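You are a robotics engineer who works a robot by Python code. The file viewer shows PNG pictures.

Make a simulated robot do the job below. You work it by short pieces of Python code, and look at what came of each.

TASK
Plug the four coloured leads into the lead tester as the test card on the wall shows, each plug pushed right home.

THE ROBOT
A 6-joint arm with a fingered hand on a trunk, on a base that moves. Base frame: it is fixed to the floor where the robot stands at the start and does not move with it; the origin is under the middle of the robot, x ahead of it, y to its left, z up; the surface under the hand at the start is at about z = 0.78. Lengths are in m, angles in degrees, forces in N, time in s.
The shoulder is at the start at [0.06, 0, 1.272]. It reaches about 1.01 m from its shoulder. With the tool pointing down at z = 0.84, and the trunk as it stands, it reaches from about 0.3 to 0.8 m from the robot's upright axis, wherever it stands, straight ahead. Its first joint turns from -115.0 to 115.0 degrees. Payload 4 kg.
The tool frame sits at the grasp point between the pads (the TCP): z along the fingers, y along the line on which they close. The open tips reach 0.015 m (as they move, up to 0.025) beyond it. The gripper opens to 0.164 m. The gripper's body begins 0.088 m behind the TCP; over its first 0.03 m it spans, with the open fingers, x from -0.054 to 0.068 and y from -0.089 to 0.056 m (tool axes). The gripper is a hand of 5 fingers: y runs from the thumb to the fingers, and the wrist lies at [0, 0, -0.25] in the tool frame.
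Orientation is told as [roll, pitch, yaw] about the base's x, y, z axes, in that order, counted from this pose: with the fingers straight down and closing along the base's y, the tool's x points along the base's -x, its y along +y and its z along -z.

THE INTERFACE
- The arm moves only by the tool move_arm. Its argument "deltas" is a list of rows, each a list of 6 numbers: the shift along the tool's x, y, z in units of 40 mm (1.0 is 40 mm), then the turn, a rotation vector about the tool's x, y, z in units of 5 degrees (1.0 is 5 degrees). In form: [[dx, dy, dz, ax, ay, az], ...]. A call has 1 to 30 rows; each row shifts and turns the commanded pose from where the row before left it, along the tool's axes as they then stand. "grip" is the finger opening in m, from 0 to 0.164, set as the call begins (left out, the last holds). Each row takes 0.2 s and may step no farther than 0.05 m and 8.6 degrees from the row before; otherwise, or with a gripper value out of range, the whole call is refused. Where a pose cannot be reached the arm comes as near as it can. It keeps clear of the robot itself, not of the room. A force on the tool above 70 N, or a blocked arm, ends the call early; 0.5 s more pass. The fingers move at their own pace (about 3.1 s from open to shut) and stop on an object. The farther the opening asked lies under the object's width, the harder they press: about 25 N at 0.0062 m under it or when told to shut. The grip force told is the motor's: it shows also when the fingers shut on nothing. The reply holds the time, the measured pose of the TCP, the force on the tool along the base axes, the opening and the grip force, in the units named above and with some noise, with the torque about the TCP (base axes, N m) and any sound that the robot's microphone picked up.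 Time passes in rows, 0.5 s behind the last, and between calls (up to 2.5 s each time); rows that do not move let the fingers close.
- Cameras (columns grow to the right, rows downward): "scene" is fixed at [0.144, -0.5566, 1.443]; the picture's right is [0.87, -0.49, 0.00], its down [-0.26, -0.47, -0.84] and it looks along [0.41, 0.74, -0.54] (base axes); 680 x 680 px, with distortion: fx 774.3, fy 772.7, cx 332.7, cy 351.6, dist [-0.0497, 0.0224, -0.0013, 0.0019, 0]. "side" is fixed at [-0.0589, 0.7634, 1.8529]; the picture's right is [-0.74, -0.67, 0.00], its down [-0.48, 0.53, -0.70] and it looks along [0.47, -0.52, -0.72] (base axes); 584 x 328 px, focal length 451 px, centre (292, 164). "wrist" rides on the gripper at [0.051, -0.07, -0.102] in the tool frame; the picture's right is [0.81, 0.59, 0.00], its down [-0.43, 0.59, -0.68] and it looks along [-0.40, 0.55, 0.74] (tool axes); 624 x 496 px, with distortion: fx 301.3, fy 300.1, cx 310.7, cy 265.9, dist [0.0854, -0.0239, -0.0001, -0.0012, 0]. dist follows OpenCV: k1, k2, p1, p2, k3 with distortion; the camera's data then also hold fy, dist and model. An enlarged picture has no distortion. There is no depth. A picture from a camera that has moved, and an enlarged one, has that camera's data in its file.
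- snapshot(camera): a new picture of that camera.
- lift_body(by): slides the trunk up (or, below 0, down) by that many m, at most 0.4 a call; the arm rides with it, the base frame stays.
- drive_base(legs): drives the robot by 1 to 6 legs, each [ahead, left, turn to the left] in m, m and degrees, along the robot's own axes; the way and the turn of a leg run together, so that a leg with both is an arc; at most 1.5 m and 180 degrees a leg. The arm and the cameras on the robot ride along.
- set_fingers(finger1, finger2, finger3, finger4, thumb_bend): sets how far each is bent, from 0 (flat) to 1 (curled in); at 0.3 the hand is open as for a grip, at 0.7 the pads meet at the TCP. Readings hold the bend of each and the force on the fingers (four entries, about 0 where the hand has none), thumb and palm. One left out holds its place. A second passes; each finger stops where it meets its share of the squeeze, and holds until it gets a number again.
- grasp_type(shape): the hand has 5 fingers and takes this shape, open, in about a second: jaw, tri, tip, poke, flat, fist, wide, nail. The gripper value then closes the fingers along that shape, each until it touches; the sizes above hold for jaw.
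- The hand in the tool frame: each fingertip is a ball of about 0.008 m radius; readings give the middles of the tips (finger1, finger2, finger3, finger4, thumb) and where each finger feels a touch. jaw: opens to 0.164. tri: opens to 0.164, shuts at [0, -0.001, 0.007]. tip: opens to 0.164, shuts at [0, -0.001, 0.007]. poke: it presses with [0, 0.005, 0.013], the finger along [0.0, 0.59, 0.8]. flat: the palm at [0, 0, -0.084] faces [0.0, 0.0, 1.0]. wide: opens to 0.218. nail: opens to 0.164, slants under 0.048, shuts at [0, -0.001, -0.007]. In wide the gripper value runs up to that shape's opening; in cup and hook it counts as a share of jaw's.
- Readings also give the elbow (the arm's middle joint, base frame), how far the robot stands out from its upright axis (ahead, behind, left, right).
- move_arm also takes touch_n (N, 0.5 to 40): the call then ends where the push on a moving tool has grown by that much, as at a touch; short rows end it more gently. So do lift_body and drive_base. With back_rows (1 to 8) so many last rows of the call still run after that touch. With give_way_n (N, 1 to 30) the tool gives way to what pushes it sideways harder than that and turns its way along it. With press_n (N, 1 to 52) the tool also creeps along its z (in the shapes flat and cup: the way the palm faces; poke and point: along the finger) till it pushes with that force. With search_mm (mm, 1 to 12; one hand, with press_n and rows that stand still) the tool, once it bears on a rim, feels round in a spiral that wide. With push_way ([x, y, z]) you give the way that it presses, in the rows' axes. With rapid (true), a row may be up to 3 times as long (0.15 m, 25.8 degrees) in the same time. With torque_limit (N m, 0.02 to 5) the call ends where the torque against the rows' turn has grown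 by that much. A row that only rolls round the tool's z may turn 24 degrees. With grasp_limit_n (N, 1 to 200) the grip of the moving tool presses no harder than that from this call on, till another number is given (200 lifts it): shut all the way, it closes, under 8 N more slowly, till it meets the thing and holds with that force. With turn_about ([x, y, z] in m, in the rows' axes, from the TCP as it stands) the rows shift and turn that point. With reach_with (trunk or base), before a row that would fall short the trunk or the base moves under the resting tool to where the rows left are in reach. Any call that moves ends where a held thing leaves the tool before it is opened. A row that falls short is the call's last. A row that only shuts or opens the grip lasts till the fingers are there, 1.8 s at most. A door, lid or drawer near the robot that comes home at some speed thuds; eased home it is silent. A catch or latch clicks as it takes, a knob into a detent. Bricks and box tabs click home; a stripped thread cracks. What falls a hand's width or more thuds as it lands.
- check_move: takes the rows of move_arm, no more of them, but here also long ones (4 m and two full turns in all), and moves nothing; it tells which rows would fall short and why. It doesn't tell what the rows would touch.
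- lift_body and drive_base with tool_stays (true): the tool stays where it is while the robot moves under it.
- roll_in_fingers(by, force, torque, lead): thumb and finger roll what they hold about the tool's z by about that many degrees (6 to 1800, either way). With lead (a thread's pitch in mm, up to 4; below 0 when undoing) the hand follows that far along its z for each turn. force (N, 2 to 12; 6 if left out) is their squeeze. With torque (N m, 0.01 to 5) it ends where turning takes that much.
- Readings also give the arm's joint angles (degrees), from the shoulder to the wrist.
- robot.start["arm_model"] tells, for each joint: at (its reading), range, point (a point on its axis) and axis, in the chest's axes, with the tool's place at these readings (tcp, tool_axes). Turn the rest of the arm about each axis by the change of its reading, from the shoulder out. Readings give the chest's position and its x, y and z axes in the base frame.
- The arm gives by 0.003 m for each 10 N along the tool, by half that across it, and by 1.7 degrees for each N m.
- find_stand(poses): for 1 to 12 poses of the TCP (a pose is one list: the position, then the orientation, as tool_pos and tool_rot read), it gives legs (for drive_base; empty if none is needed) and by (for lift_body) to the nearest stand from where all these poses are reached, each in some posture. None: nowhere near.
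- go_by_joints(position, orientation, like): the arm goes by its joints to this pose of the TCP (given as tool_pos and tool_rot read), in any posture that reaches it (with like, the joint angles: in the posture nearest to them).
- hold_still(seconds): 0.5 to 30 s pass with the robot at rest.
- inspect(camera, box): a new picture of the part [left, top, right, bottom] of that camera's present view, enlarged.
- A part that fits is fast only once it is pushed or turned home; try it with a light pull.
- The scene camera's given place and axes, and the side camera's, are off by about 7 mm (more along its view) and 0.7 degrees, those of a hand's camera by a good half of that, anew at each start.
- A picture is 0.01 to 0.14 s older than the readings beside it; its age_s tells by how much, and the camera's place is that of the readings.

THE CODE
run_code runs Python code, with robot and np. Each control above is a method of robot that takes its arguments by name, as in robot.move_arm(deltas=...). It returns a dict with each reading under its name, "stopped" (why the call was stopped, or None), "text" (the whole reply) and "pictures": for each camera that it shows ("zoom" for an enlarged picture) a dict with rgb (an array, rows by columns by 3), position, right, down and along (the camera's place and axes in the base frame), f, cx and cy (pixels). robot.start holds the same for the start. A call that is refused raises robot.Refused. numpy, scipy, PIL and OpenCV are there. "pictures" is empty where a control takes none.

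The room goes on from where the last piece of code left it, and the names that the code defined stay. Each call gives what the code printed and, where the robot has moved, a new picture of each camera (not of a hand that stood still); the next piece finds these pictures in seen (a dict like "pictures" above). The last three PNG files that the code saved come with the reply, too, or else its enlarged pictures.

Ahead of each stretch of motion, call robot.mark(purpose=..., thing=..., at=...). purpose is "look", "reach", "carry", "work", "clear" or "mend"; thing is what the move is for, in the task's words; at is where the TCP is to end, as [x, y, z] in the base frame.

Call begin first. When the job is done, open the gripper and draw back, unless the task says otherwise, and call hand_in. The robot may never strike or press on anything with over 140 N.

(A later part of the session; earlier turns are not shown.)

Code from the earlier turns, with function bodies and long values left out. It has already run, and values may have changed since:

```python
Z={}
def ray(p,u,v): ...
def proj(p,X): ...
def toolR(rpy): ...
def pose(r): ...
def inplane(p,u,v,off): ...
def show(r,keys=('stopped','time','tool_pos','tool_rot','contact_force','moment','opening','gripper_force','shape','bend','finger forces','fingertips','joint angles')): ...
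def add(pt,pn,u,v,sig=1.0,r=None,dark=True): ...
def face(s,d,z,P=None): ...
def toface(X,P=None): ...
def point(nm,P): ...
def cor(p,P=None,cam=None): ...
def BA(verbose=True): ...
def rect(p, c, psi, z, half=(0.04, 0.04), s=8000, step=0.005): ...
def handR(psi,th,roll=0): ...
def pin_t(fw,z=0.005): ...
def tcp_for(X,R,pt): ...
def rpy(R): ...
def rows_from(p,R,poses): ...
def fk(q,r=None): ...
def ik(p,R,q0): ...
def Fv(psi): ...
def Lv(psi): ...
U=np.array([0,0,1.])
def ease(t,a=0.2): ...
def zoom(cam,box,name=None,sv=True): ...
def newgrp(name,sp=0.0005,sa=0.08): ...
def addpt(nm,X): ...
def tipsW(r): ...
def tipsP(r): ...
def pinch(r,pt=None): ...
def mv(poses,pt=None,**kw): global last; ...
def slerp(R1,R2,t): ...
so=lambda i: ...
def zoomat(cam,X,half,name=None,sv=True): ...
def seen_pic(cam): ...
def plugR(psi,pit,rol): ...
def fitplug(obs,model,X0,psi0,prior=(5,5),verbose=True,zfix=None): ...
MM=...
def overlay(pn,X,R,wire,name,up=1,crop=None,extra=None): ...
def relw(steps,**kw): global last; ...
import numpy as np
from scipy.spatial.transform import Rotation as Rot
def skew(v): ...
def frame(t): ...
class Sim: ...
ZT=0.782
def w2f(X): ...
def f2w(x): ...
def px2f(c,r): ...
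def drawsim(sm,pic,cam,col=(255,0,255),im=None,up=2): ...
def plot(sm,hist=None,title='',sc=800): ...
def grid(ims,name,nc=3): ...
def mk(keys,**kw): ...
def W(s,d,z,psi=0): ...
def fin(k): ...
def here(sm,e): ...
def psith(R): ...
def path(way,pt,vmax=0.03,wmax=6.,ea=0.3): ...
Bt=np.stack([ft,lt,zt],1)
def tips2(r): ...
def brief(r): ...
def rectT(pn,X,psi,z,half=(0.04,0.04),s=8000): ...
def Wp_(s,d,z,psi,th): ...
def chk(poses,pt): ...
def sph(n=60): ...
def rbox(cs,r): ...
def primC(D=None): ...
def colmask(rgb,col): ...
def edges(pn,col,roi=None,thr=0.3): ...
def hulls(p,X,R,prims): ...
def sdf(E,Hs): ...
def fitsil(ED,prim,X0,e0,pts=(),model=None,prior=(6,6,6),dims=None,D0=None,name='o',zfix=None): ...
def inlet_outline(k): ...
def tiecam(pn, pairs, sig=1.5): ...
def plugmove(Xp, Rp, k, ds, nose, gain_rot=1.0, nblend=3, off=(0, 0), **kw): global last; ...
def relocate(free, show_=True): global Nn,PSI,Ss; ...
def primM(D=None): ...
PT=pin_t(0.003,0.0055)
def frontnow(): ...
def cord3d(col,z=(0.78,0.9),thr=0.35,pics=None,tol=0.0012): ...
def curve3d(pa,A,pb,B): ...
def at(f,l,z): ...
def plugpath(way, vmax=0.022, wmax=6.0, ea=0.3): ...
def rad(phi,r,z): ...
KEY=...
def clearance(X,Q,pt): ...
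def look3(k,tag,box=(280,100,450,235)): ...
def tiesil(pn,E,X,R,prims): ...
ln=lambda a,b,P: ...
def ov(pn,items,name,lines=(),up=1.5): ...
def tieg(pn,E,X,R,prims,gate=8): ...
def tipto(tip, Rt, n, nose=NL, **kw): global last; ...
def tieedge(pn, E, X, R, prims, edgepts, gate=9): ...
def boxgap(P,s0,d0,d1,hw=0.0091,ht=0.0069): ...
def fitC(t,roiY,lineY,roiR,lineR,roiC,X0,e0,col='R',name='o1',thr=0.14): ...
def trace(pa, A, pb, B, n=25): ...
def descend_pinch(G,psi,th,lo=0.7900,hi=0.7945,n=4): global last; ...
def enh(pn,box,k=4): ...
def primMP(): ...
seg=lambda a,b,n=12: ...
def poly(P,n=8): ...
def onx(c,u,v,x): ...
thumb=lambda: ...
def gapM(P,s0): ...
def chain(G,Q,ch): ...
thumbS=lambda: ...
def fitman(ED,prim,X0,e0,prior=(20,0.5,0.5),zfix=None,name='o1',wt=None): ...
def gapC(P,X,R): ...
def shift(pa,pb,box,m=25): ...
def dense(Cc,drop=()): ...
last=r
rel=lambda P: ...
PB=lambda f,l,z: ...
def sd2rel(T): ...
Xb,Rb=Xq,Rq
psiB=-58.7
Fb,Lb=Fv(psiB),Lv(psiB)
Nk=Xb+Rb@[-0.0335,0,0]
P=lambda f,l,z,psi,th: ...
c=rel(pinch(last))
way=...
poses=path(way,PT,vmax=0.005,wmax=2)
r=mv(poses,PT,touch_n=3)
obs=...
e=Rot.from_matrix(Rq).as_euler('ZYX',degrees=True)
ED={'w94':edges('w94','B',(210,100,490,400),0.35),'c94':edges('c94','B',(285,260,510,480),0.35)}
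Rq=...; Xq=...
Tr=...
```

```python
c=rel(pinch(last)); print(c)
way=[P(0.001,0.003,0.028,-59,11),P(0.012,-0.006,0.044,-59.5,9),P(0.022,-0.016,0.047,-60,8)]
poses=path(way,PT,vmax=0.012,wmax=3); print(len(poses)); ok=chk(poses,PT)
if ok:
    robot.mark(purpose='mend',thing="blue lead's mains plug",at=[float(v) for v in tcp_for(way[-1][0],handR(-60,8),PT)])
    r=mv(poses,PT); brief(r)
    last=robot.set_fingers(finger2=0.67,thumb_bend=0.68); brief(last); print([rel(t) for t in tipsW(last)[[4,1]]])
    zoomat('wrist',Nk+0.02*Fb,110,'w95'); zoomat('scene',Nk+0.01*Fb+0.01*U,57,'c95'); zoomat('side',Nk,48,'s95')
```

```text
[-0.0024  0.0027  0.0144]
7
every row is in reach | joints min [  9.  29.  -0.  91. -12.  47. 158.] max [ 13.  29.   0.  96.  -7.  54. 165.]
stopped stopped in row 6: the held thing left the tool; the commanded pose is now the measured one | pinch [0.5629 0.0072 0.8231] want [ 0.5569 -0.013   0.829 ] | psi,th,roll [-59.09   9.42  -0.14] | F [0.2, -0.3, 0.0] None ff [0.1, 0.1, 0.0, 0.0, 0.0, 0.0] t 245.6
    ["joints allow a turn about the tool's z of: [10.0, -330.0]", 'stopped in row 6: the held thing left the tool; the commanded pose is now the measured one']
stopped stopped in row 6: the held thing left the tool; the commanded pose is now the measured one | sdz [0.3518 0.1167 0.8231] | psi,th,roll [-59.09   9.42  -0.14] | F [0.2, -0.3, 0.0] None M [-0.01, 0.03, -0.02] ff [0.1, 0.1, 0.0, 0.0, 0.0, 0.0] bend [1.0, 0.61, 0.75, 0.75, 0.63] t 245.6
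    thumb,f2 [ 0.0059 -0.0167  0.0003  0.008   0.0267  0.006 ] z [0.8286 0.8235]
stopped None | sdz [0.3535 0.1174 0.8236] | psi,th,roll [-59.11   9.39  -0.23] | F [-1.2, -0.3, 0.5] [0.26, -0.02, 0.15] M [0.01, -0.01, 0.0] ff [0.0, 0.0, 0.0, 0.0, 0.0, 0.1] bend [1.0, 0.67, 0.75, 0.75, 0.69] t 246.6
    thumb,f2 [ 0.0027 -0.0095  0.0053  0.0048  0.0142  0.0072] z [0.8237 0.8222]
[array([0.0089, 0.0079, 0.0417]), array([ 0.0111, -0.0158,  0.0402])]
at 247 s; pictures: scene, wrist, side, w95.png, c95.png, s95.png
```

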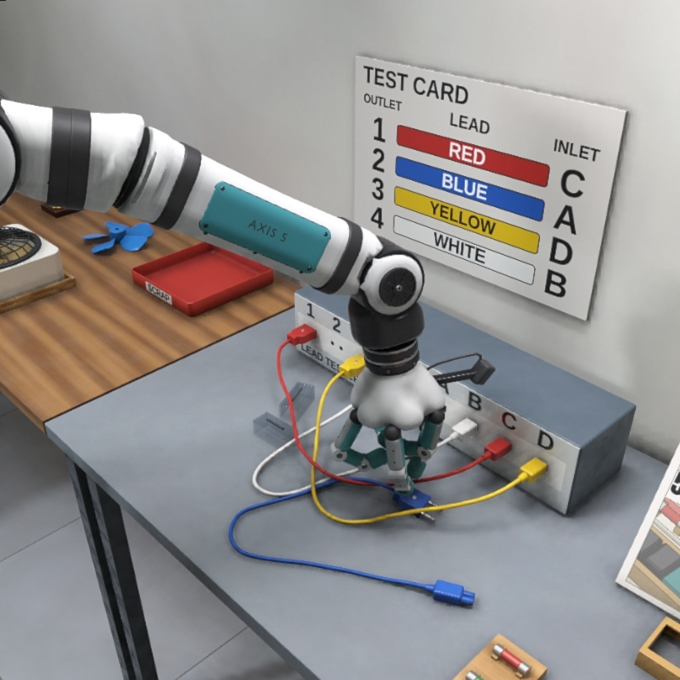

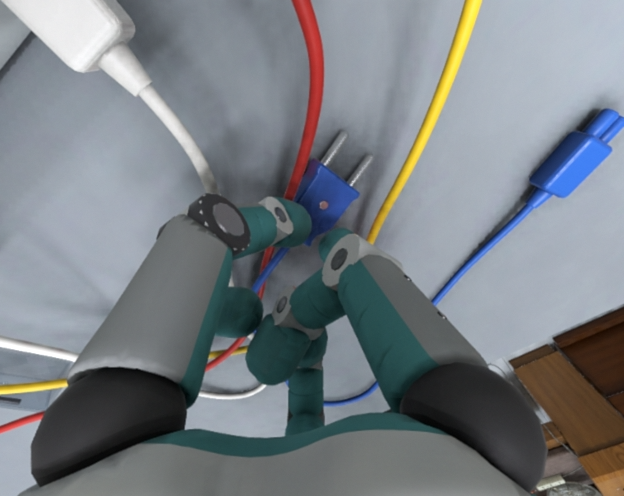

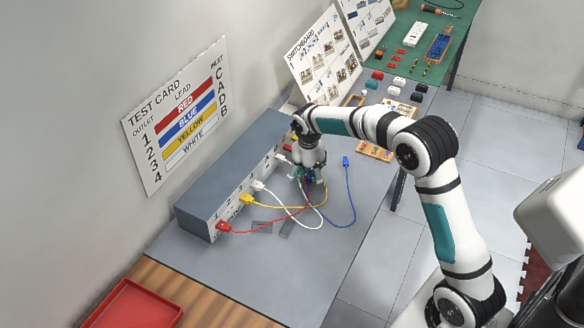

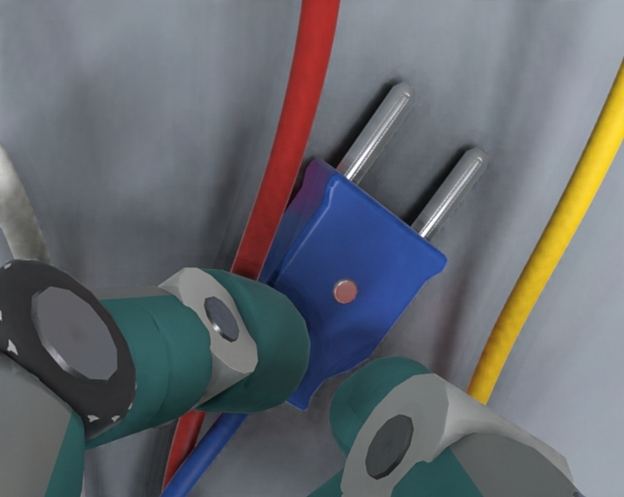

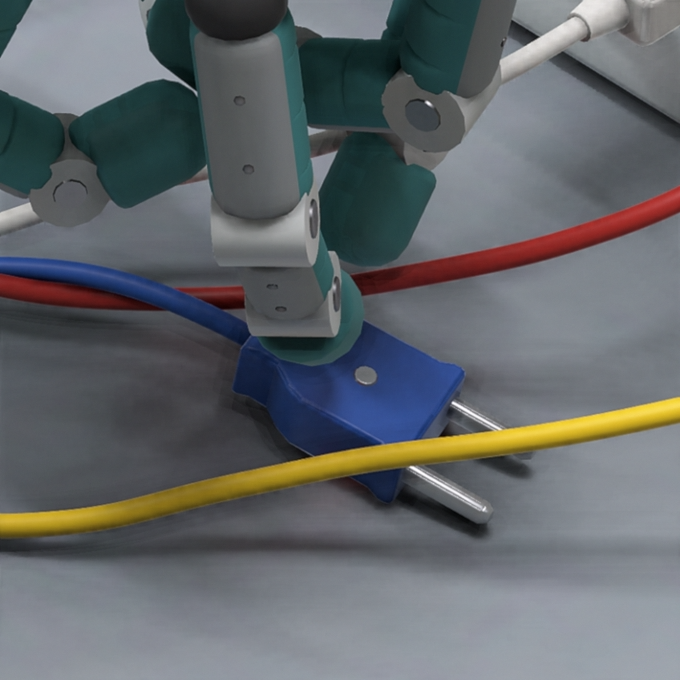

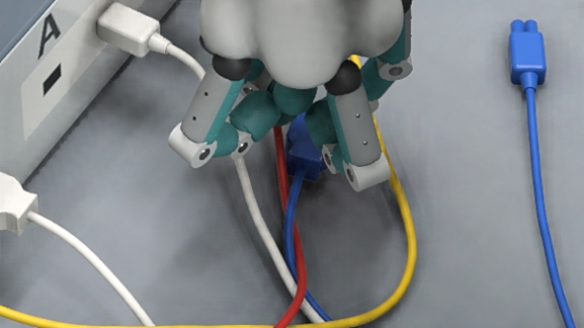

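```python
obs=[('sw','w95',344,291),('pL','w95',402,91),('pR','w95',478,157),('sw','c95',365,375),('pL','c95',526,451),('pR','c95',484,515)]
Xq,Rq=fitplug(obs,MM,Xb,psiB,prior=(15,15))
e=Rot.from_matrix(Rq).as_euler('ZYX',degrees=True)
ED={'w95':edges('w95','B',(300,150,460,420),0.35),'c95':edges('c95','B',(225,320,480,510),0.35)}
Xs,Rs,_=fitsil(ED,primM,Xq,np.array([e[0],-e[1],e[2]]),pts=[(o[0],o[1],o[2],o[3],1.5) for o in obs],model=MM,prior=(8,8,8),name='fit')
print('front',rel(Xq),rel(Xs),'neck',rel(Xq+Rq@[-0.0335,0,0]),rel(Xs+Rs@[-0.0335,0,0]),[rel(t) for t in tipsW(last)])
Tr=trace('w95',[(320,2),(312,60),(295,130),(272,205),(247,272),(190,425),(175,465)],'c95',[(680,198),(620,222),(540,247),(460,267),(365,284),(240,297),(150,300),(70,296),(0,284)],14)
print(sd2rel(Tr))
Ty=trace('w95',[(622,82),(588,170),(548,250),(508,330),(480,398)],'c95',[(680,410),(580,428),(480,446),(380,458),(280,478),(180,502),(90,520),(0,526)],8)
print(sd2rel(Ty))
```

```text
front centre [ 0.57   -0.0181  0.7893] sdz [0.378  0.1151 0.7893] psi,pitch,roll [-61.07  -9.76   3.42] sd [0.16 0.14 0.24 0.52 0.78 1.45] 
 res [ 1.1 -2.1  0.5  0.7 -0.6 -0.2  0.8  1.2 -1.2 -0.6 -1.2 -1.7 -0.7  0.2]
front sdz [0.3778 0.115  0.7898] psi-PSI,pitch,roll [-73.9  -10.11   2.87]  {'w95': (139, 0.64), 'c95': (166, 1.0)}
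front [ 0.0332 -0.0074  0.0073] [ 0.033  -0.0072  0.0078] neck [ 0.0002 -0.006   0.013 ] [ 0.0001 -0.0056  0.0137] [array([-0.0236, -0.0016,  0.0897]), array([ 0.0111, -0.0158,  0.0402]), array([-0.0213, -0.0171,  0.0747]), array([-0.022 ,  0.0146,  0.0747]), array([0.0089, 0.0079, 0.0417])]
[[ 0.0552  0.028   0.0455  0.8663]
 [ 0.0514  0.0258  0.044   0.779 ]
 [ 0.0471  0.0236  0.0415  0.7447]
 [ 0.0425  0.0215  0.0395  0.9654]
 [ 0.0372  0.0193  0.0365  1.0155]
 [ 0.0316  0.0172  0.034   0.5149]
 [ 0.0253  0.015   0.031   0.3757]
 [ 0.0185  0.0128  0.028   0.4376]
 [ 0.0111  0.0105  0.025   1.0809]
 [ 0.0032  0.0081  0.022   1.0595]
 [-0.0054  0.0055  0.019   0.9432]
 [-0.0147  0.0027  0.016   0.3165]
 [-0.0245 -0.0001  0.0135  0.6373]
 [-0.035  -0.003   0.011   0.4061]]
[[ 0.0712 -0.0154  0.0355  1.3689]
 [ 0.0654 -0.019   0.034   1.1667]
 [ 0.0589 -0.0224  0.032   0.9411]
 [ 0.0518 -0.0257  0.03    0.7403]
 [ 0.0439 -0.0293  0.0275  0.9042]
 [ 0.0354 -0.0328  0.0255  0.9012]
 [ 0.0259 -0.0376  0.0225  0.4582]
 [ 0.0154 -0.0436  0.019   0.6634]]
at 247 s; pictures: fit.png
```

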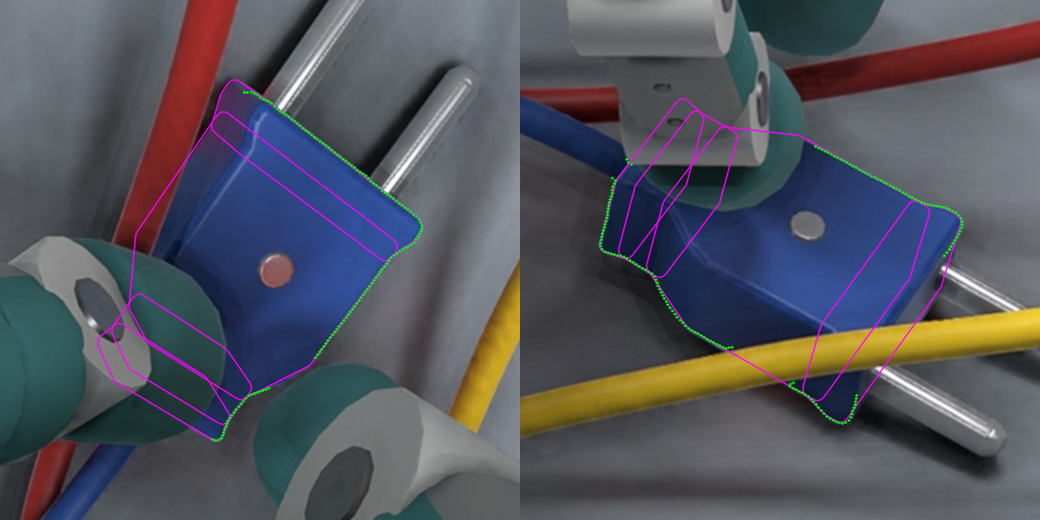

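```python
print(rel(pinch(last)))
way=[P(0.022,-0.0095,0.040,-60,8),P(0.026,-0.0105,0.0295,-60.5,7),P(0.026,-0.0075,0.0275,-61,7),P(0.026,-0.001,0.0272,-61,7)]
poses=path(way,PT,vmax=0.007,wmax=3); print(len(poses),[rel(x[0]) for x in poses]); ok=chk(poses,PT)
if ok:
    robot.mark(purpose='reach',thing="blue lead's mains plug",at=[float(v) for v in tcp_for(way[-1][0],handR(-61,7),PT)])
    r=mv(poses,PT,touch_n=3); brief(r); print([rel(t) for t in tipsW(last)[[4,1]]])
    if r['stopped'] is None:
        last=robot.set_fingers(finger2=0.615,thumb_bend=0.615); brief(last); print([rel(t) for t in tipsW(last)[[4,1]]])
    zoomat('wrist',Nk+0.015*Fb,120,'w96'); zoomat('scene',Nk+0.01*Fb+0.005*U,57,'c96'); zoomat('side',Nk,48,'s96')
```

```text
[ 0.0092 -0.0016  0.0416]
8 [array([ 0.0103, -0.0024,  0.0416]), array([ 0.0139, -0.0045,  0.0414]), array([ 0.0193, -0.0078,  0.0408]), array([ 0.0237, -0.0104,  0.0374]), array([ 0.0257, -0.0107,  0.0311]), array([ 0.026 , -0.0065,  0.0274]), array([ 0.026 , -0.0024,  0.0272]), array([ 0.026 , -0.001 ,  0.0272])]
every row is in reach | joints min [ 11.  29.  -0.  88.  -9.  53. 158.] max [ 14.  33.   0.  92.  -6.  54. 161.]
stopped None | pinch [ 0.5701 -0.009   0.8099] want [ 0.5718 -0.0087  0.8092] | psi,th,roll [-60.92   6.74  -0.3 ] | F [-0.9, 0.7, -0.4] None ff [0.0, 0.0, 0.0, 0.0, 0.0, 0.1] t 248.8
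    ["joints allow a turn about the tool's z of: [10.0, -330.0]"]
stopped None | sdz [0.3691 0.113  0.8099] | psi,th,roll [-60.92   6.74  -0.3 ] | F [-0.9, 0.7, -0.4] None M [0.0, 0.0, 0.0] ff [0.0, 0.0, 0.0, 0.0, 0.0, 0.1] bend [1.0, 0.67, 0.75, 0.75, 0.69] t 248.8
    thumb,f2 [ 0.0027 -0.0095  0.0053  0.0048  0.0144  0.0064] z [0.81   0.8093]
[array([0.0255, 0.007 , 0.028 ]), array([ 0.0268, -0.017 ,  0.0273])]
stopped None | sdz [0.369  0.113  0.8099] | psi,th,roll [-60.92   6.74  -0.3 ] | F [-1.7, -0.5, 0.2] [-0.3, 0.03, 0.04] M [0.0, 0.01, -0.02] ff [0.1, 0.1, 0.0, 0.0, 0.0, 0.1] bend [1.0, 0.61, 0.75, 0.75, 0.61] t 249.9
    thumb,f2 [ 0.0069 -0.0217  0.004   0.0086  0.0248  0.0062] z [0.8117 0.81  ]
[array([0.0298, 0.0191, 0.0297]), array([ 0.03  , -0.0274,  0.028 ])]
at 250 s; pictures: scene, wrist, side, w96.png, c96.png, s96.png
```

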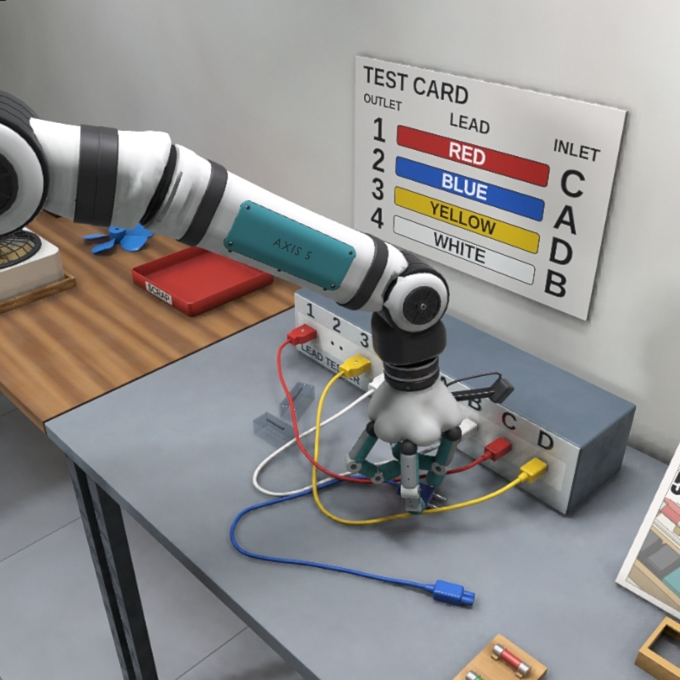

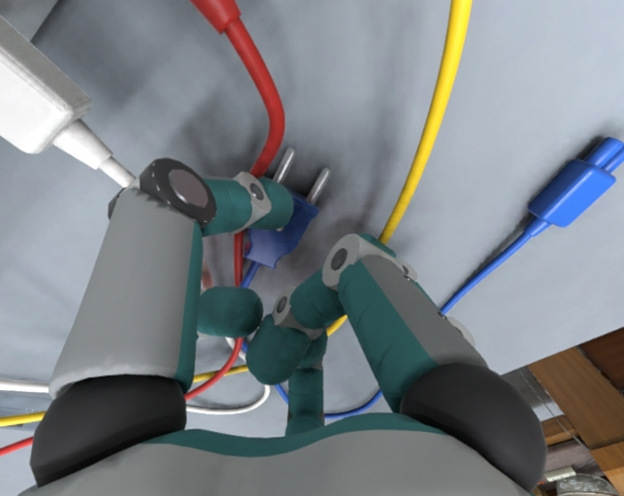

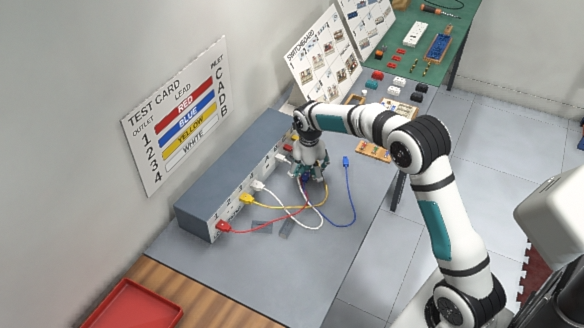

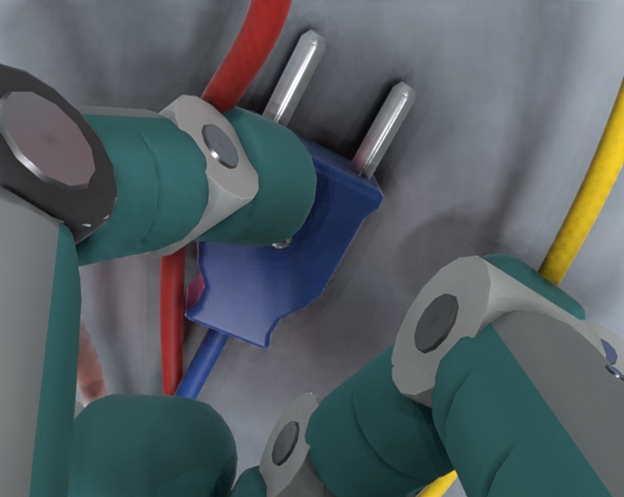

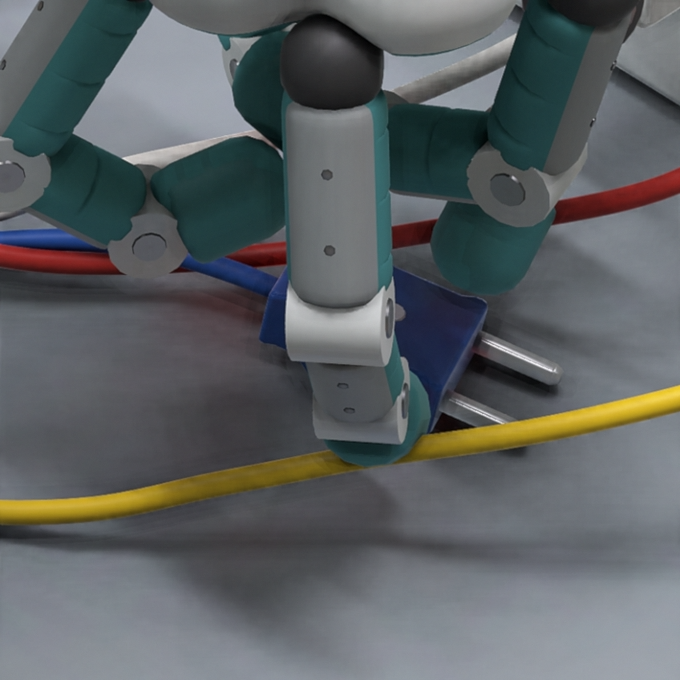

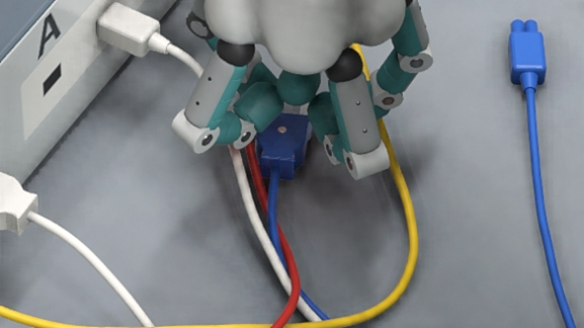

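```python
obs=[('sw','w96',281,240,3),('pL','w96',311,40),('pR','w96',403,91),('sw','c96',396,312,3),('pL','c96',555,374),('pR','c96',519,429,4),('sw','s96',282,129)]
Xq,Rq=fitplug(obs,MM,Xb,psiB,prior=(15,15))
e=Rot.from_matrix(Rq).as_euler('ZYX',degrees=True)
ED={'w96':edges('w96','B',(180,120,400,360),0.35),'c96':edges('c96','B',(250,255,500,440),0.35)}
Xs,Rs,_=fitsil(ED,primM,Xq,np.array([e[0],-e[1],e[2]]),pts=obs,model=MM,prior=(8,8,8),name='fit')
print('front',rel(Xq),rel(Xs),'neck',rel(Xq+Rq@[-0.0335,0,0]),rel(Xs+Rs@[-0.0335,0,0]),[rel(t) for t in tipsW(last)])
Tr=trace('w96',[(270,2),(250,50),(220,98),(190,170),(173,260),(172,320),(173,390)],'c96',[(680,182),(620,200),(556,212),(490,224),(430,232),(395,237),(280,252),(190,261),(100,263),(0,255)],14)
print(sd2rel(Tr))
```

```text
front centre [ 0.5842 -0.0087  0.7891] sdz [0.3719 0.0992 0.7891] psi,pitch,roll [-55.75  -7.58   0.42] sd [0.19 0.21 0.36 0.83 1.25 2.46] 
 res [-1.2 -1.3  0.4 -1.1  0.4  0.1 -0.6 -0.3 -1.7 -1.   0.4  1.   1.4 -0.6 -0.5  0. ]
front sdz [0.3716 0.0996 0.7882] psi-PSI,pitch,roll [-68.35  -9.79   3.82]  {'w96': (157, 1.31), 'c96': (105, 1.14)}
front [0.0325 0.0097 0.0071] [0.0321 0.0094 0.0062] neck [-0.0007  0.008   0.0115] [-0.0009  0.0078  0.0119] [array([-0.0051, -0.0014,  0.0775]), array([ 0.03  , -0.0274,  0.028 ]), array([-0.004 , -0.017 ,  0.0624]), array([-0.0038,  0.0148,  0.0625]), array([0.0298, 0.0191, 0.0297])]
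[[ 0.0599  0.0337  0.0465  0.9508]
 [ 0.0556  0.0328  0.044   0.6909]
 [ 0.0507  0.0324  0.041   0.1972]
 [ 0.0453  0.0322  0.0375  0.3938]
 [ 0.0394  0.0318  0.034   0.2184]
 [ 0.033   0.0309  0.0305  0.7208]
 [ 0.0262  0.0295  0.027   0.8094]
 [ 0.0191  0.0278  0.024   0.2893]
 [ 0.0115  0.0255  0.021   0.4014]
 [ 0.0038  0.0228  0.0185  0.9241]
 [-0.0043  0.0194  0.016   0.6203]
 [-0.0125  0.0156  0.014   0.8111]
 [-0.0214  0.0115  0.012   0.9571]
 [-0.031   0.0071  0.01    0.6446]]
at 250 s; pictures: fit.png
```

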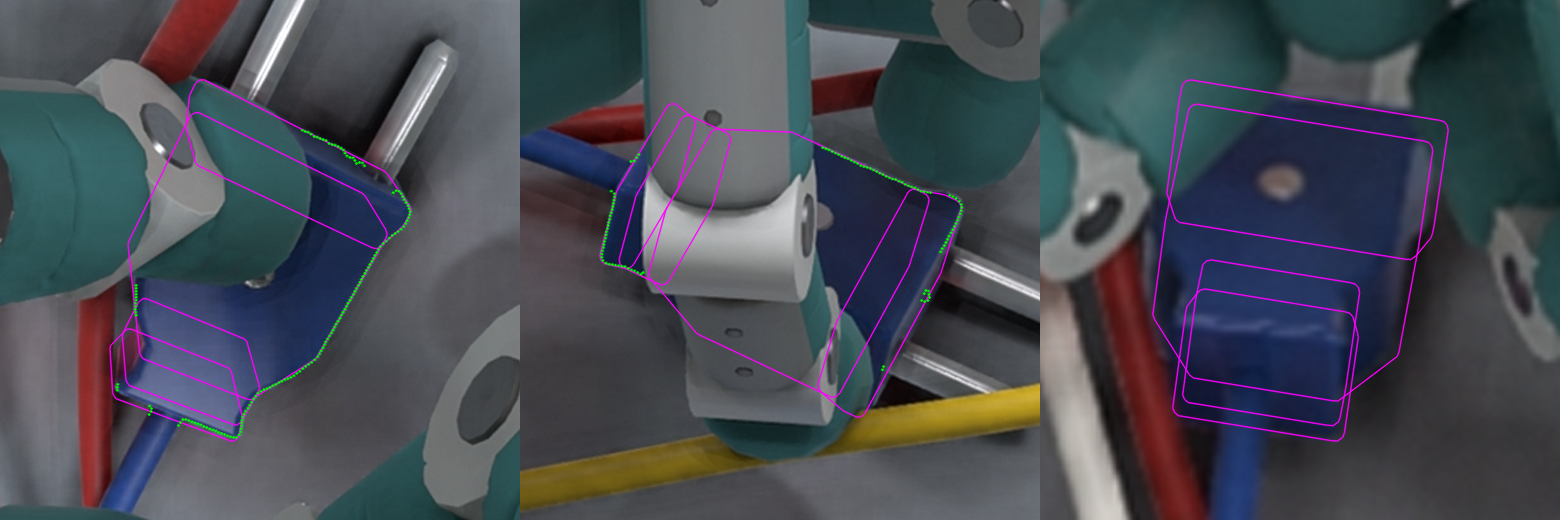

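```python
zoomat('scene',pinch(last)+0.04*U+0.03*Lb,75,'c97'); zoomat('side',pinch(last)+0.04*U+0.03*Lb,42,'s97'); zoom('wrist',[0,0,380,302],'w97')
print(last['fingertips'])
```

```text
[[-0.0203, 0.007, -0.0473], [0.0158, 0.0209, 0.0062], [-0.0156, 0.0217, -0.0321], [-0.0263, -0.0082, -0.0324], [-0.0002, -0.0228, 0.004]]
at 250 s; pictures: c97.png, s97.png, w97.png
```

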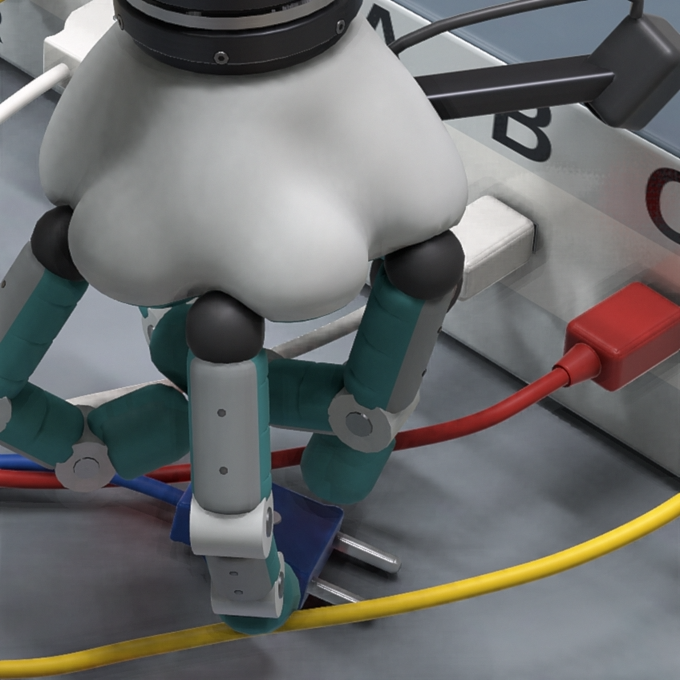

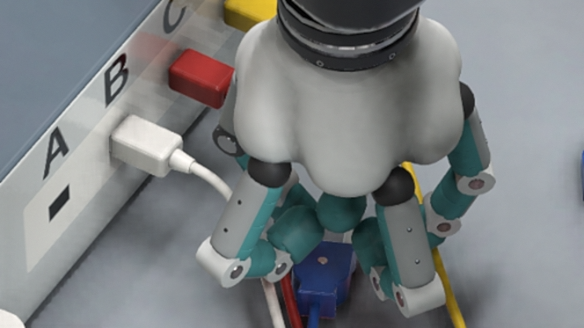

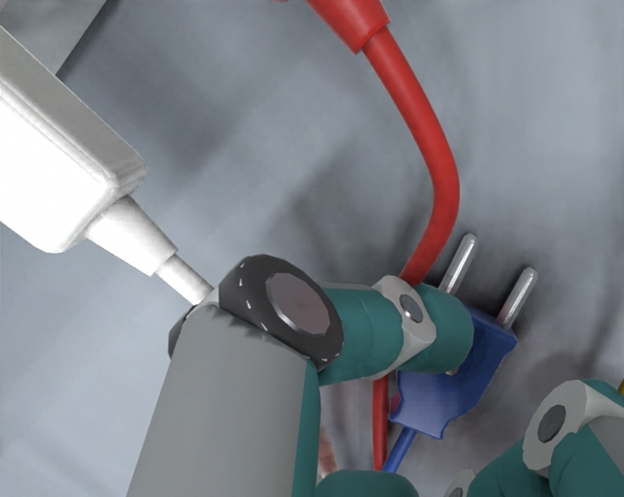

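```python
print(KEY)
def tri(obs):
    A=np.zeros((3,3));b=np.zeros(3)
    for pn,u,v in obs:
        o,d=ray(cor(Z[pn]),u,v); d=d/np.linalg.norm(d); M=np.eye(3)-np.outer(d,d); A+=M; b+=M@o
    X=np.linalg.solve(A,b); return X,[ (proj(cor(Z[pn]),X)[0]-(u,v)).round(1) for pn,u,v in obs]
p,R=pose(last)
for nm,ob in (('DIPdisc',[('c97',358,424),('w97',411,308)]),('PIPdisc',[('s97',226,143),('w97',298,305)]),('relief',[('s97',193,166),('w97',165,263)])):
    X,e=tri(ob); print(nm,toface(X),'rel',rel(X),'hand f,l,z',((X-p)@R@Bt).round(4),e)
```

```text
{'f1pip': (array([ 0.032 , -0.0104, -0.043 ]), 0.012), 'f1base': (array([ 0.0428, -0.0139, -0.092 ]), 0.013), 'thpip': (array([ 0.   , -0.045, -0.046]), 0.012), 'thpip_open': (array([ 0.   , -0.056, -0.047]), 0.012), 'thbase': (array([ 0.   , -0.045, -0.092]), 0.013), 'f2pip': (array([ 0.0329,  0.0453, -0.047 ]), 0.012), 'cam': (array([ 0.053, -0.074, -0.108]), 0.018), 'f3dip': (array([-0.0262,  0.036 , -0.026 ]), 0.0095), 'f3pip': (array([-0.0411,  0.0566, -0.049 ]), 0.012), 'f4dip': (array([-0.0423, -0.0138, -0.026 ]), 0.0095), 'f4pip': (array([-0.0666, -0.0216, -0.049 ]), 0.012), 'thpip_wide': (array([ 0.   , -0.066, -0.05 ]), 0.012)}
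DIPdisc [0.3678 0.08   0.8208] rel [0.0348 0.0292 0.0388] hand f,l,z [ 0.0125 -0.032  -0.0045] [array([8. , 5.8]), array([-5.7, 10.3])]
PIPdisc [0.3626 0.0556 0.845 ] rel [0.0378 0.0539 0.063 ] hand f,l,z [ 0.0174 -0.0567 -0.0285] [array([11.4,  1.7]), array([-34. , -12.4])]
relief [0.3486 0.0415 0.8356] rel [0.0291 0.0718 0.0536] hand f,l,z [ 0.007  -0.0742 -0.0204] [array([2.4, 1. ]), array([-8.2, -3.3])]
at 250 s; pictures: none, as the robot has not moved
```

```python
last=robot.set_fingers(finger2=0.715,thumb_bend=0.655); brief(last); print([rel(t) for t in tipsW(last)[[4,1]]])
zoomat('wrist',Nk+0.02*Fb,120,'w98'); zoomat('scene',Nk+0.015*Fb+0.005*U,57,'c98'); zoomat('side',Nk+0.01*Fb,48,'s98')
```

```text
stopped None | sdz [0.369  0.113  0.8099] | psi,th,roll [-60.92   6.74  -0.3 ] | F [-0.4, 0.2, 0.3] [-0.28, -0.22, 0.31] M [-0.01, -0.01, 0.0] ff [0.0, 0.1, 0.1, 0.0, 0.0, 0.0] bend [1.0, 0.7, 0.75, 0.75, 0.66] t 251.2
    thumb,f2 [ 0.0038 -0.0154  0.0054  0.0032  0.0068  0.0063] z [0.81   0.8092]
[array([0.0268, 0.0128, 0.028 ]), array([ 0.0254, -0.0093,  0.0272])]
at 251 s; pictures: scene, wrist, side, w98.png, c98.png, s98.png
```

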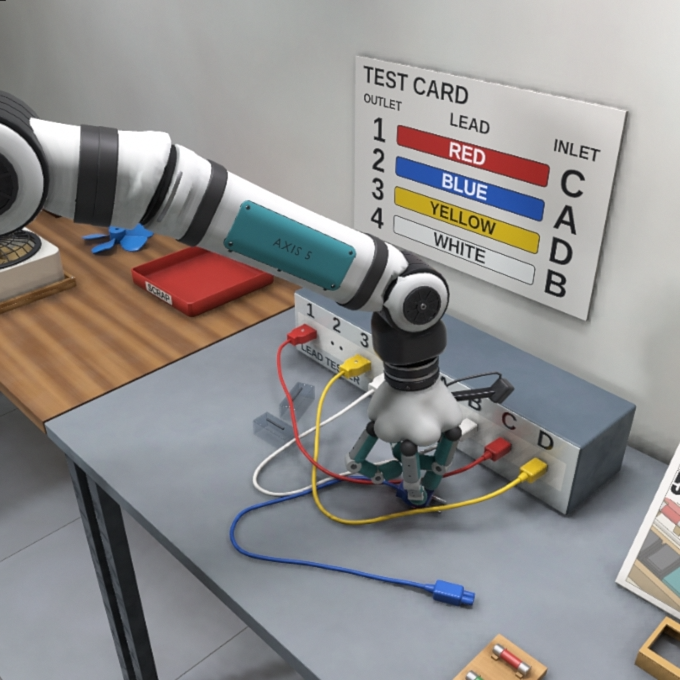

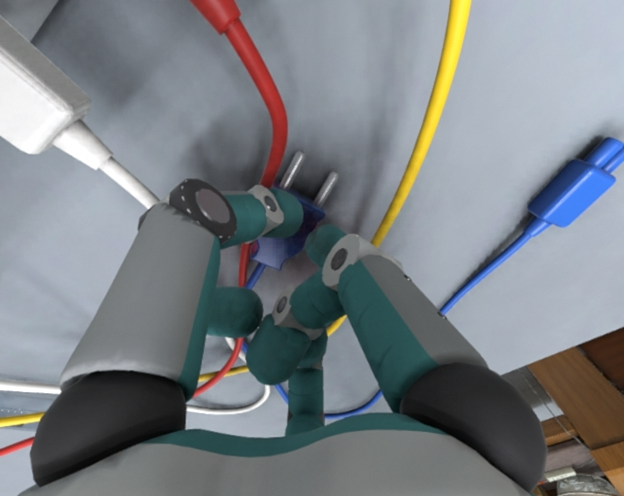

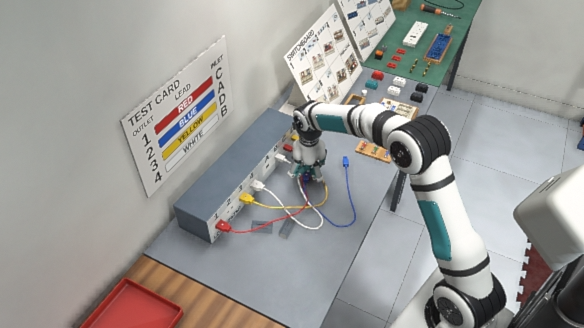

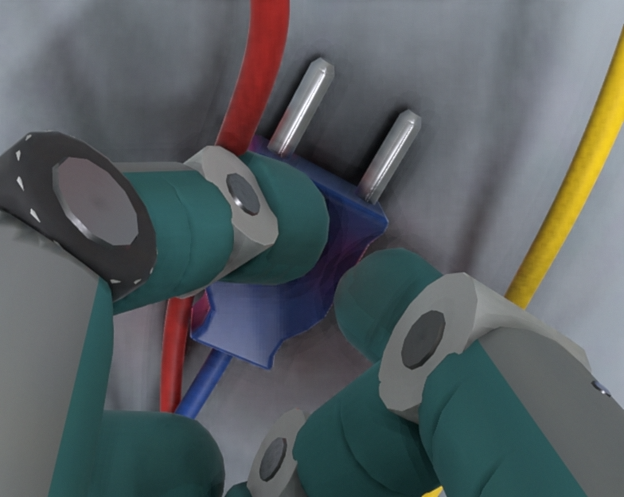

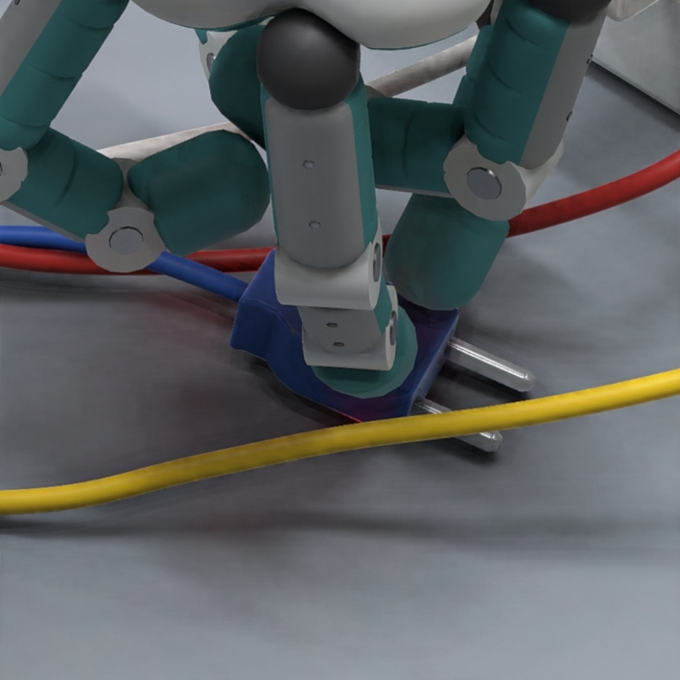

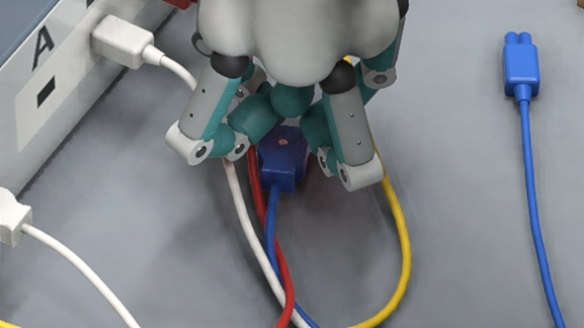

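```python
obs=[('pL','w98',321,67),('pR','w98',409,119),('pL','c98',527,381),('pR','c98',494,441),('sw','s98',283,142)]
Xq,Rq=fitplug(obs,MM,Xb,psiB,prior=(15,15))
e=Rot.from_matrix(Rq).as_euler('ZYX',degrees=True)
ED={'w98':edges('w98','B',(180,120,400,380),0.35),'c98':edges('c98','B',(220,245,470,430),0.35)}
Xs,Rs,_=fitsil(ED,primM,Xq,np.array([e[0],-e[1],e[2]]),pts=obs,model=MM,prior=(8,8,8),name='fit')
print('front',rel(Xq),rel(Xs),'neck',rel(Xq+Rq@[-0.0335,0,0]),rel(Xs+Rs@[-0.0335,0,0]),[rel(t) for t in tipsW(last)[[4,1]]])
```

```text
front centre [ 0.5815 -0.0111  0.7885] sdz [0.3737 0.1025 0.7885] psi,pitch,roll [-56.93  -5.59   0.29] sd [0.23 0.2  0.48 0.78 1.6  1.64] 
 res [ 0.2 -1.6  0.7 -0.6 -1.  -0.6 -1.5 -0.6  0.9  0.1 -0.4  0. ]
front sdz [0.3728 0.1027 0.7867] psi-PSI,pitch,roll [-66.25 -12.68 -12.01]  {'w98': (120, 1.8), 'c98': (122, 1.68)}
front [0.0332 0.006  0.0065] [0.0322 0.0061 0.0047] neck [-0.0002  0.005   0.0097] [-0.0003  0.0033  0.012 ] [array([0.0268, 0.0128, 0.028 ]), array([ 0.0254, -0.0093,  0.0272])]
at 251 s; pictures: fit.png
```

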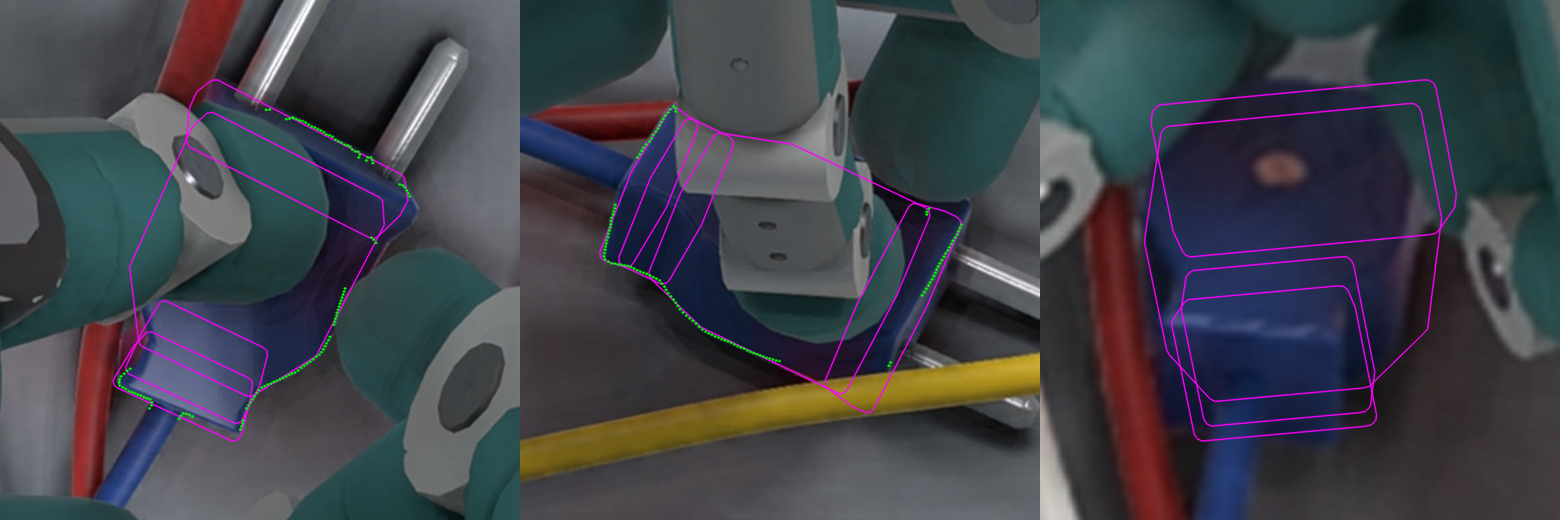

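```python
last=robot.set_fingers(finger2=0.74); brief(last); T=tipsW(last)[[4,1]]; print([rel(t) for t in T])
c=rel(pinch(last)); f2=rel(T[1]); th_=rel(T[0])
if th_[1]-f2[1]<0.0205 and f2[2]<th_[2]+0.001:
    dz=0.0208-f2[2]
    way=[P(c[0]-0.001,c[1]+0.004,c[2]-0.001,-60.9,7)[:3]+(2,),P(c[0]-0.0015,c[1]+0.004,c[2]+dz,-60.9,7)[:3]+(2.5,)]
    poses=path(way,PT,vmax=0.0022,wmax=2,ea=0.2); print(len(poses))
    robot.mark(purpose='work',thing="hold the blue mains plug down, to free it from the red cord",at=[float(v) for v in tcp_for(way[-1][0],handR(-60.9,7),PT)])
    r=mv(poses,PT,touch_n=2.5); brief(r); print([rel(t) for t in tipsW(last)[[4,1]]])
zoomat('wrist',Nk+0.02*Fb,120,'w99'); zoomat('scene',Nk+0.015*Fb+0.005*U,57,'c99'); zoomat('side',Nk+0.01*Fb,48,'s99')
```

```text
stopped None | sdz [0.369  0.113  0.8099] | psi,th,roll [-60.92   6.74  -0.3 ] | F [0.2, 0.3, 0.9] [0.4, 0.01, 0.45] M [0.04, 0.03, -0.03] ff [0.0, 0.1, 0.0, 0.0, 0.0, 0.1] bend [1.0, 0.74, 0.75, 0.75, 0.66] t 252.1
    thumb,f2 [ 0.0038 -0.0154  0.0054  0.0011  0.0014  0.0007] z [0.81   0.8144]
[array([0.0268, 0.0128, 0.028 ]), array([ 0.0229, -0.0038,  0.0324])]
at 252 s; pictures: scene, wrist, side, w99.png, c99.png, s99.png
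```

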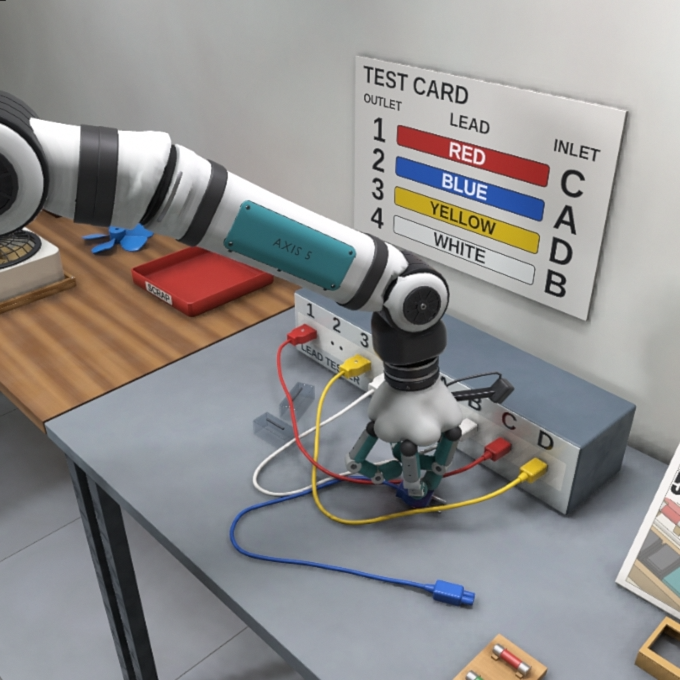

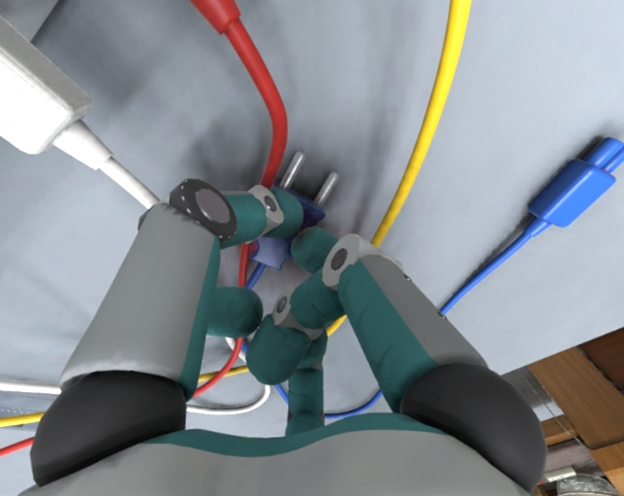

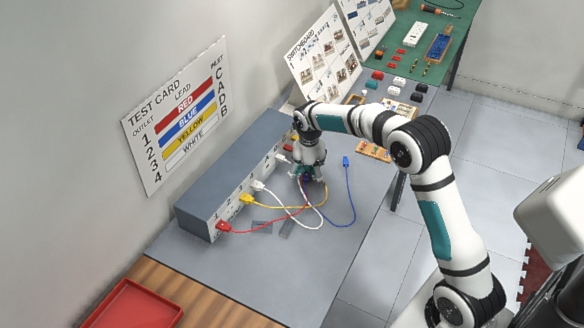

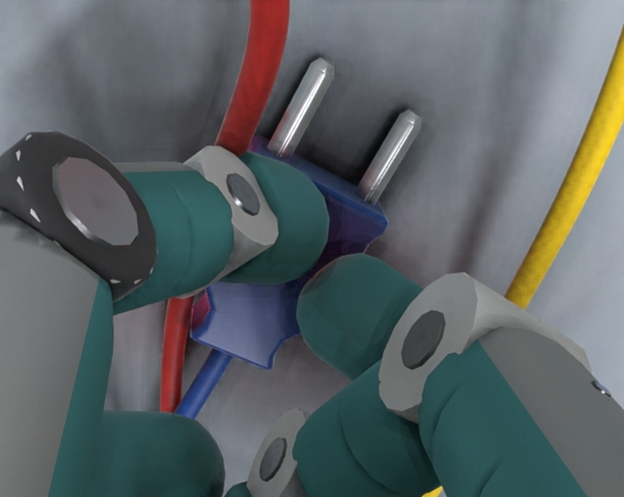

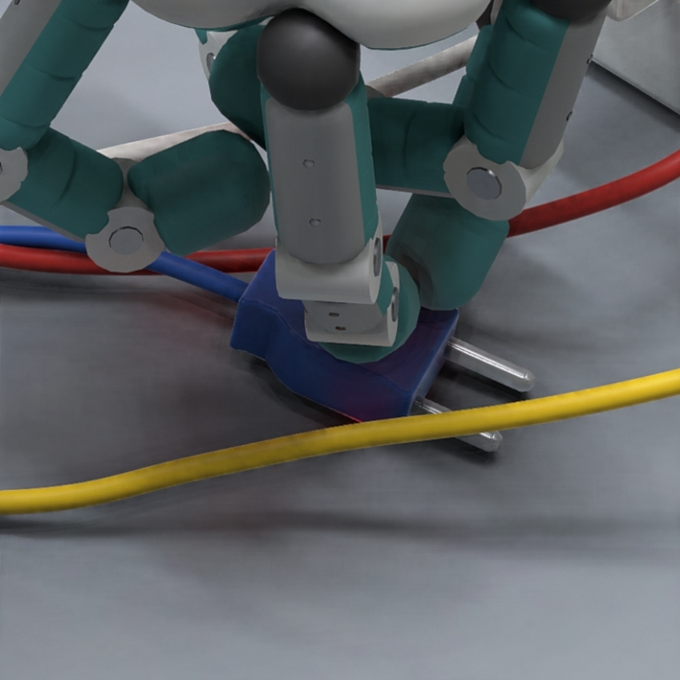

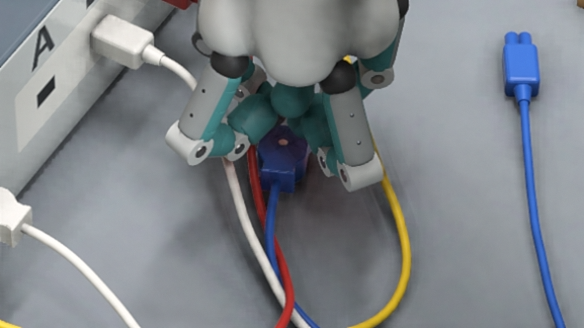

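```python
last=robot.set_fingers(finger2=0.695,thumb_bend=0.68); brief(last); T=tipsW(last)[[4,1]]; print([rel(t) for t in T])
c=rel(pinch(last)); f2=rel(T[1]); th_=rel(T[0])
if th_[1]-f2[1]<0.0205 and f2[2]<th_[2]+0.0003:
    dz=0.0208-f2[2]
    way=[P(c[0]-0.001,c[1]+0.0075,c[2]-0.001,-60.9,7)[:3]+(2,),P(c[0]-0.0015,c[1]+0.008,c[2]+dz,-60.9,7)[:3]+(3,)]
    poses=path(way,PT,vmax=0.0025,wmax=2,ea=0.2); print(len(poses))
    robot.mark(purpose='work',thing="hold the blue mains plug down, to free it from the red cord",at=[float(v) for v in tcp_for(way[-1][0],handR(-60.9,7),PT)])
    r=mv(poses,PT,touch_n=2.5); brief(r); print([rel(t) for t in tipsW(last)[[4,1]]])
zoomat('wrist',Nk+0.02*Fb,120,'w100'); zoomat('scene',Nk+0.015*Fb+0.005*U,57,'c100'); zoomat('side',Nk+0.01*Fb,48,'s100')
```

```text
stopped None | sdz [0.369  0.113  0.8099] | psi,th,roll [-60.92   6.74  -0.3 ] | F [0.1, -0.3, 1.0] [-0.17, 0.11, 0.16] M [0.0, -0.03, 0.03] ff [0.1, 0.0, 0.0, 0.0, 0.0, 0.0] bend [1.0, 0.7, 0.75, 0.75, 0.7] t 253.0
    thumb,f2 [ 0.0028 -0.0089  0.0047  0.0035  0.0093  0.0061] z [0.8106 0.8094]
[array([0.0254, 0.0064, 0.0286]), array([ 0.0255, -0.0118,  0.0274])]
7
stopped stopped in row 7: the force on the tool changed by as much as was asked; the commanded pose now lies on the row's line, as far along as the tool got | pinch [ 0.577  -0.0021  0.807 ] want [ 0.5762 -0.0034  0.8033] | psi,th,roll [-60.88   7.1    2.72] | F [-1.1, -0.3, 3.3] None ff [0.0, 2.8, 0.1, 0.1, 0.0, 0.0] t 254.9
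    ['touch: [-, [0.0016, 0.01, 0.0168], -, -, -]', "joints allow a turn about the tool's z of: [10.0, -330.0]", "stopped in row 7: the force on the tool changed by as much as was asked; the commanded pose now lies on the row's line, as far along as the tool got"]
stopped stopped in row 7: the force on the tool changed by as much as was asked; the commanded pose now lies on the row's line, as far along as the tool got | sdz [0.3639 0.1049 0.807 ] | psi,th,roll [-60.88   7.1    2.72] | F [-1.1, -0.3, 3.3] None M [-0.01, 0.01, 0.0] ff [0.0, 2.8, 0.1, 0.1, 0.0, 0.0] bend [1.0, 0.69, 0.75, 0.75, 0.7] t 254.9
    ['touch: [-, [0.0016, 0.01, 0.0168], -, -, -]']
    thumb,f2 [ 0.0028 -0.0089  0.0047  0.0035  0.0088  0.0072] z [0.8082 0.805 ]
[array([0.0231, 0.0157, 0.0262]), array([ 0.0235, -0.0019,  0.023 ])]
at 256 s; pictures: scene, wrist, side, w100.png, c100.png, s100.png
```

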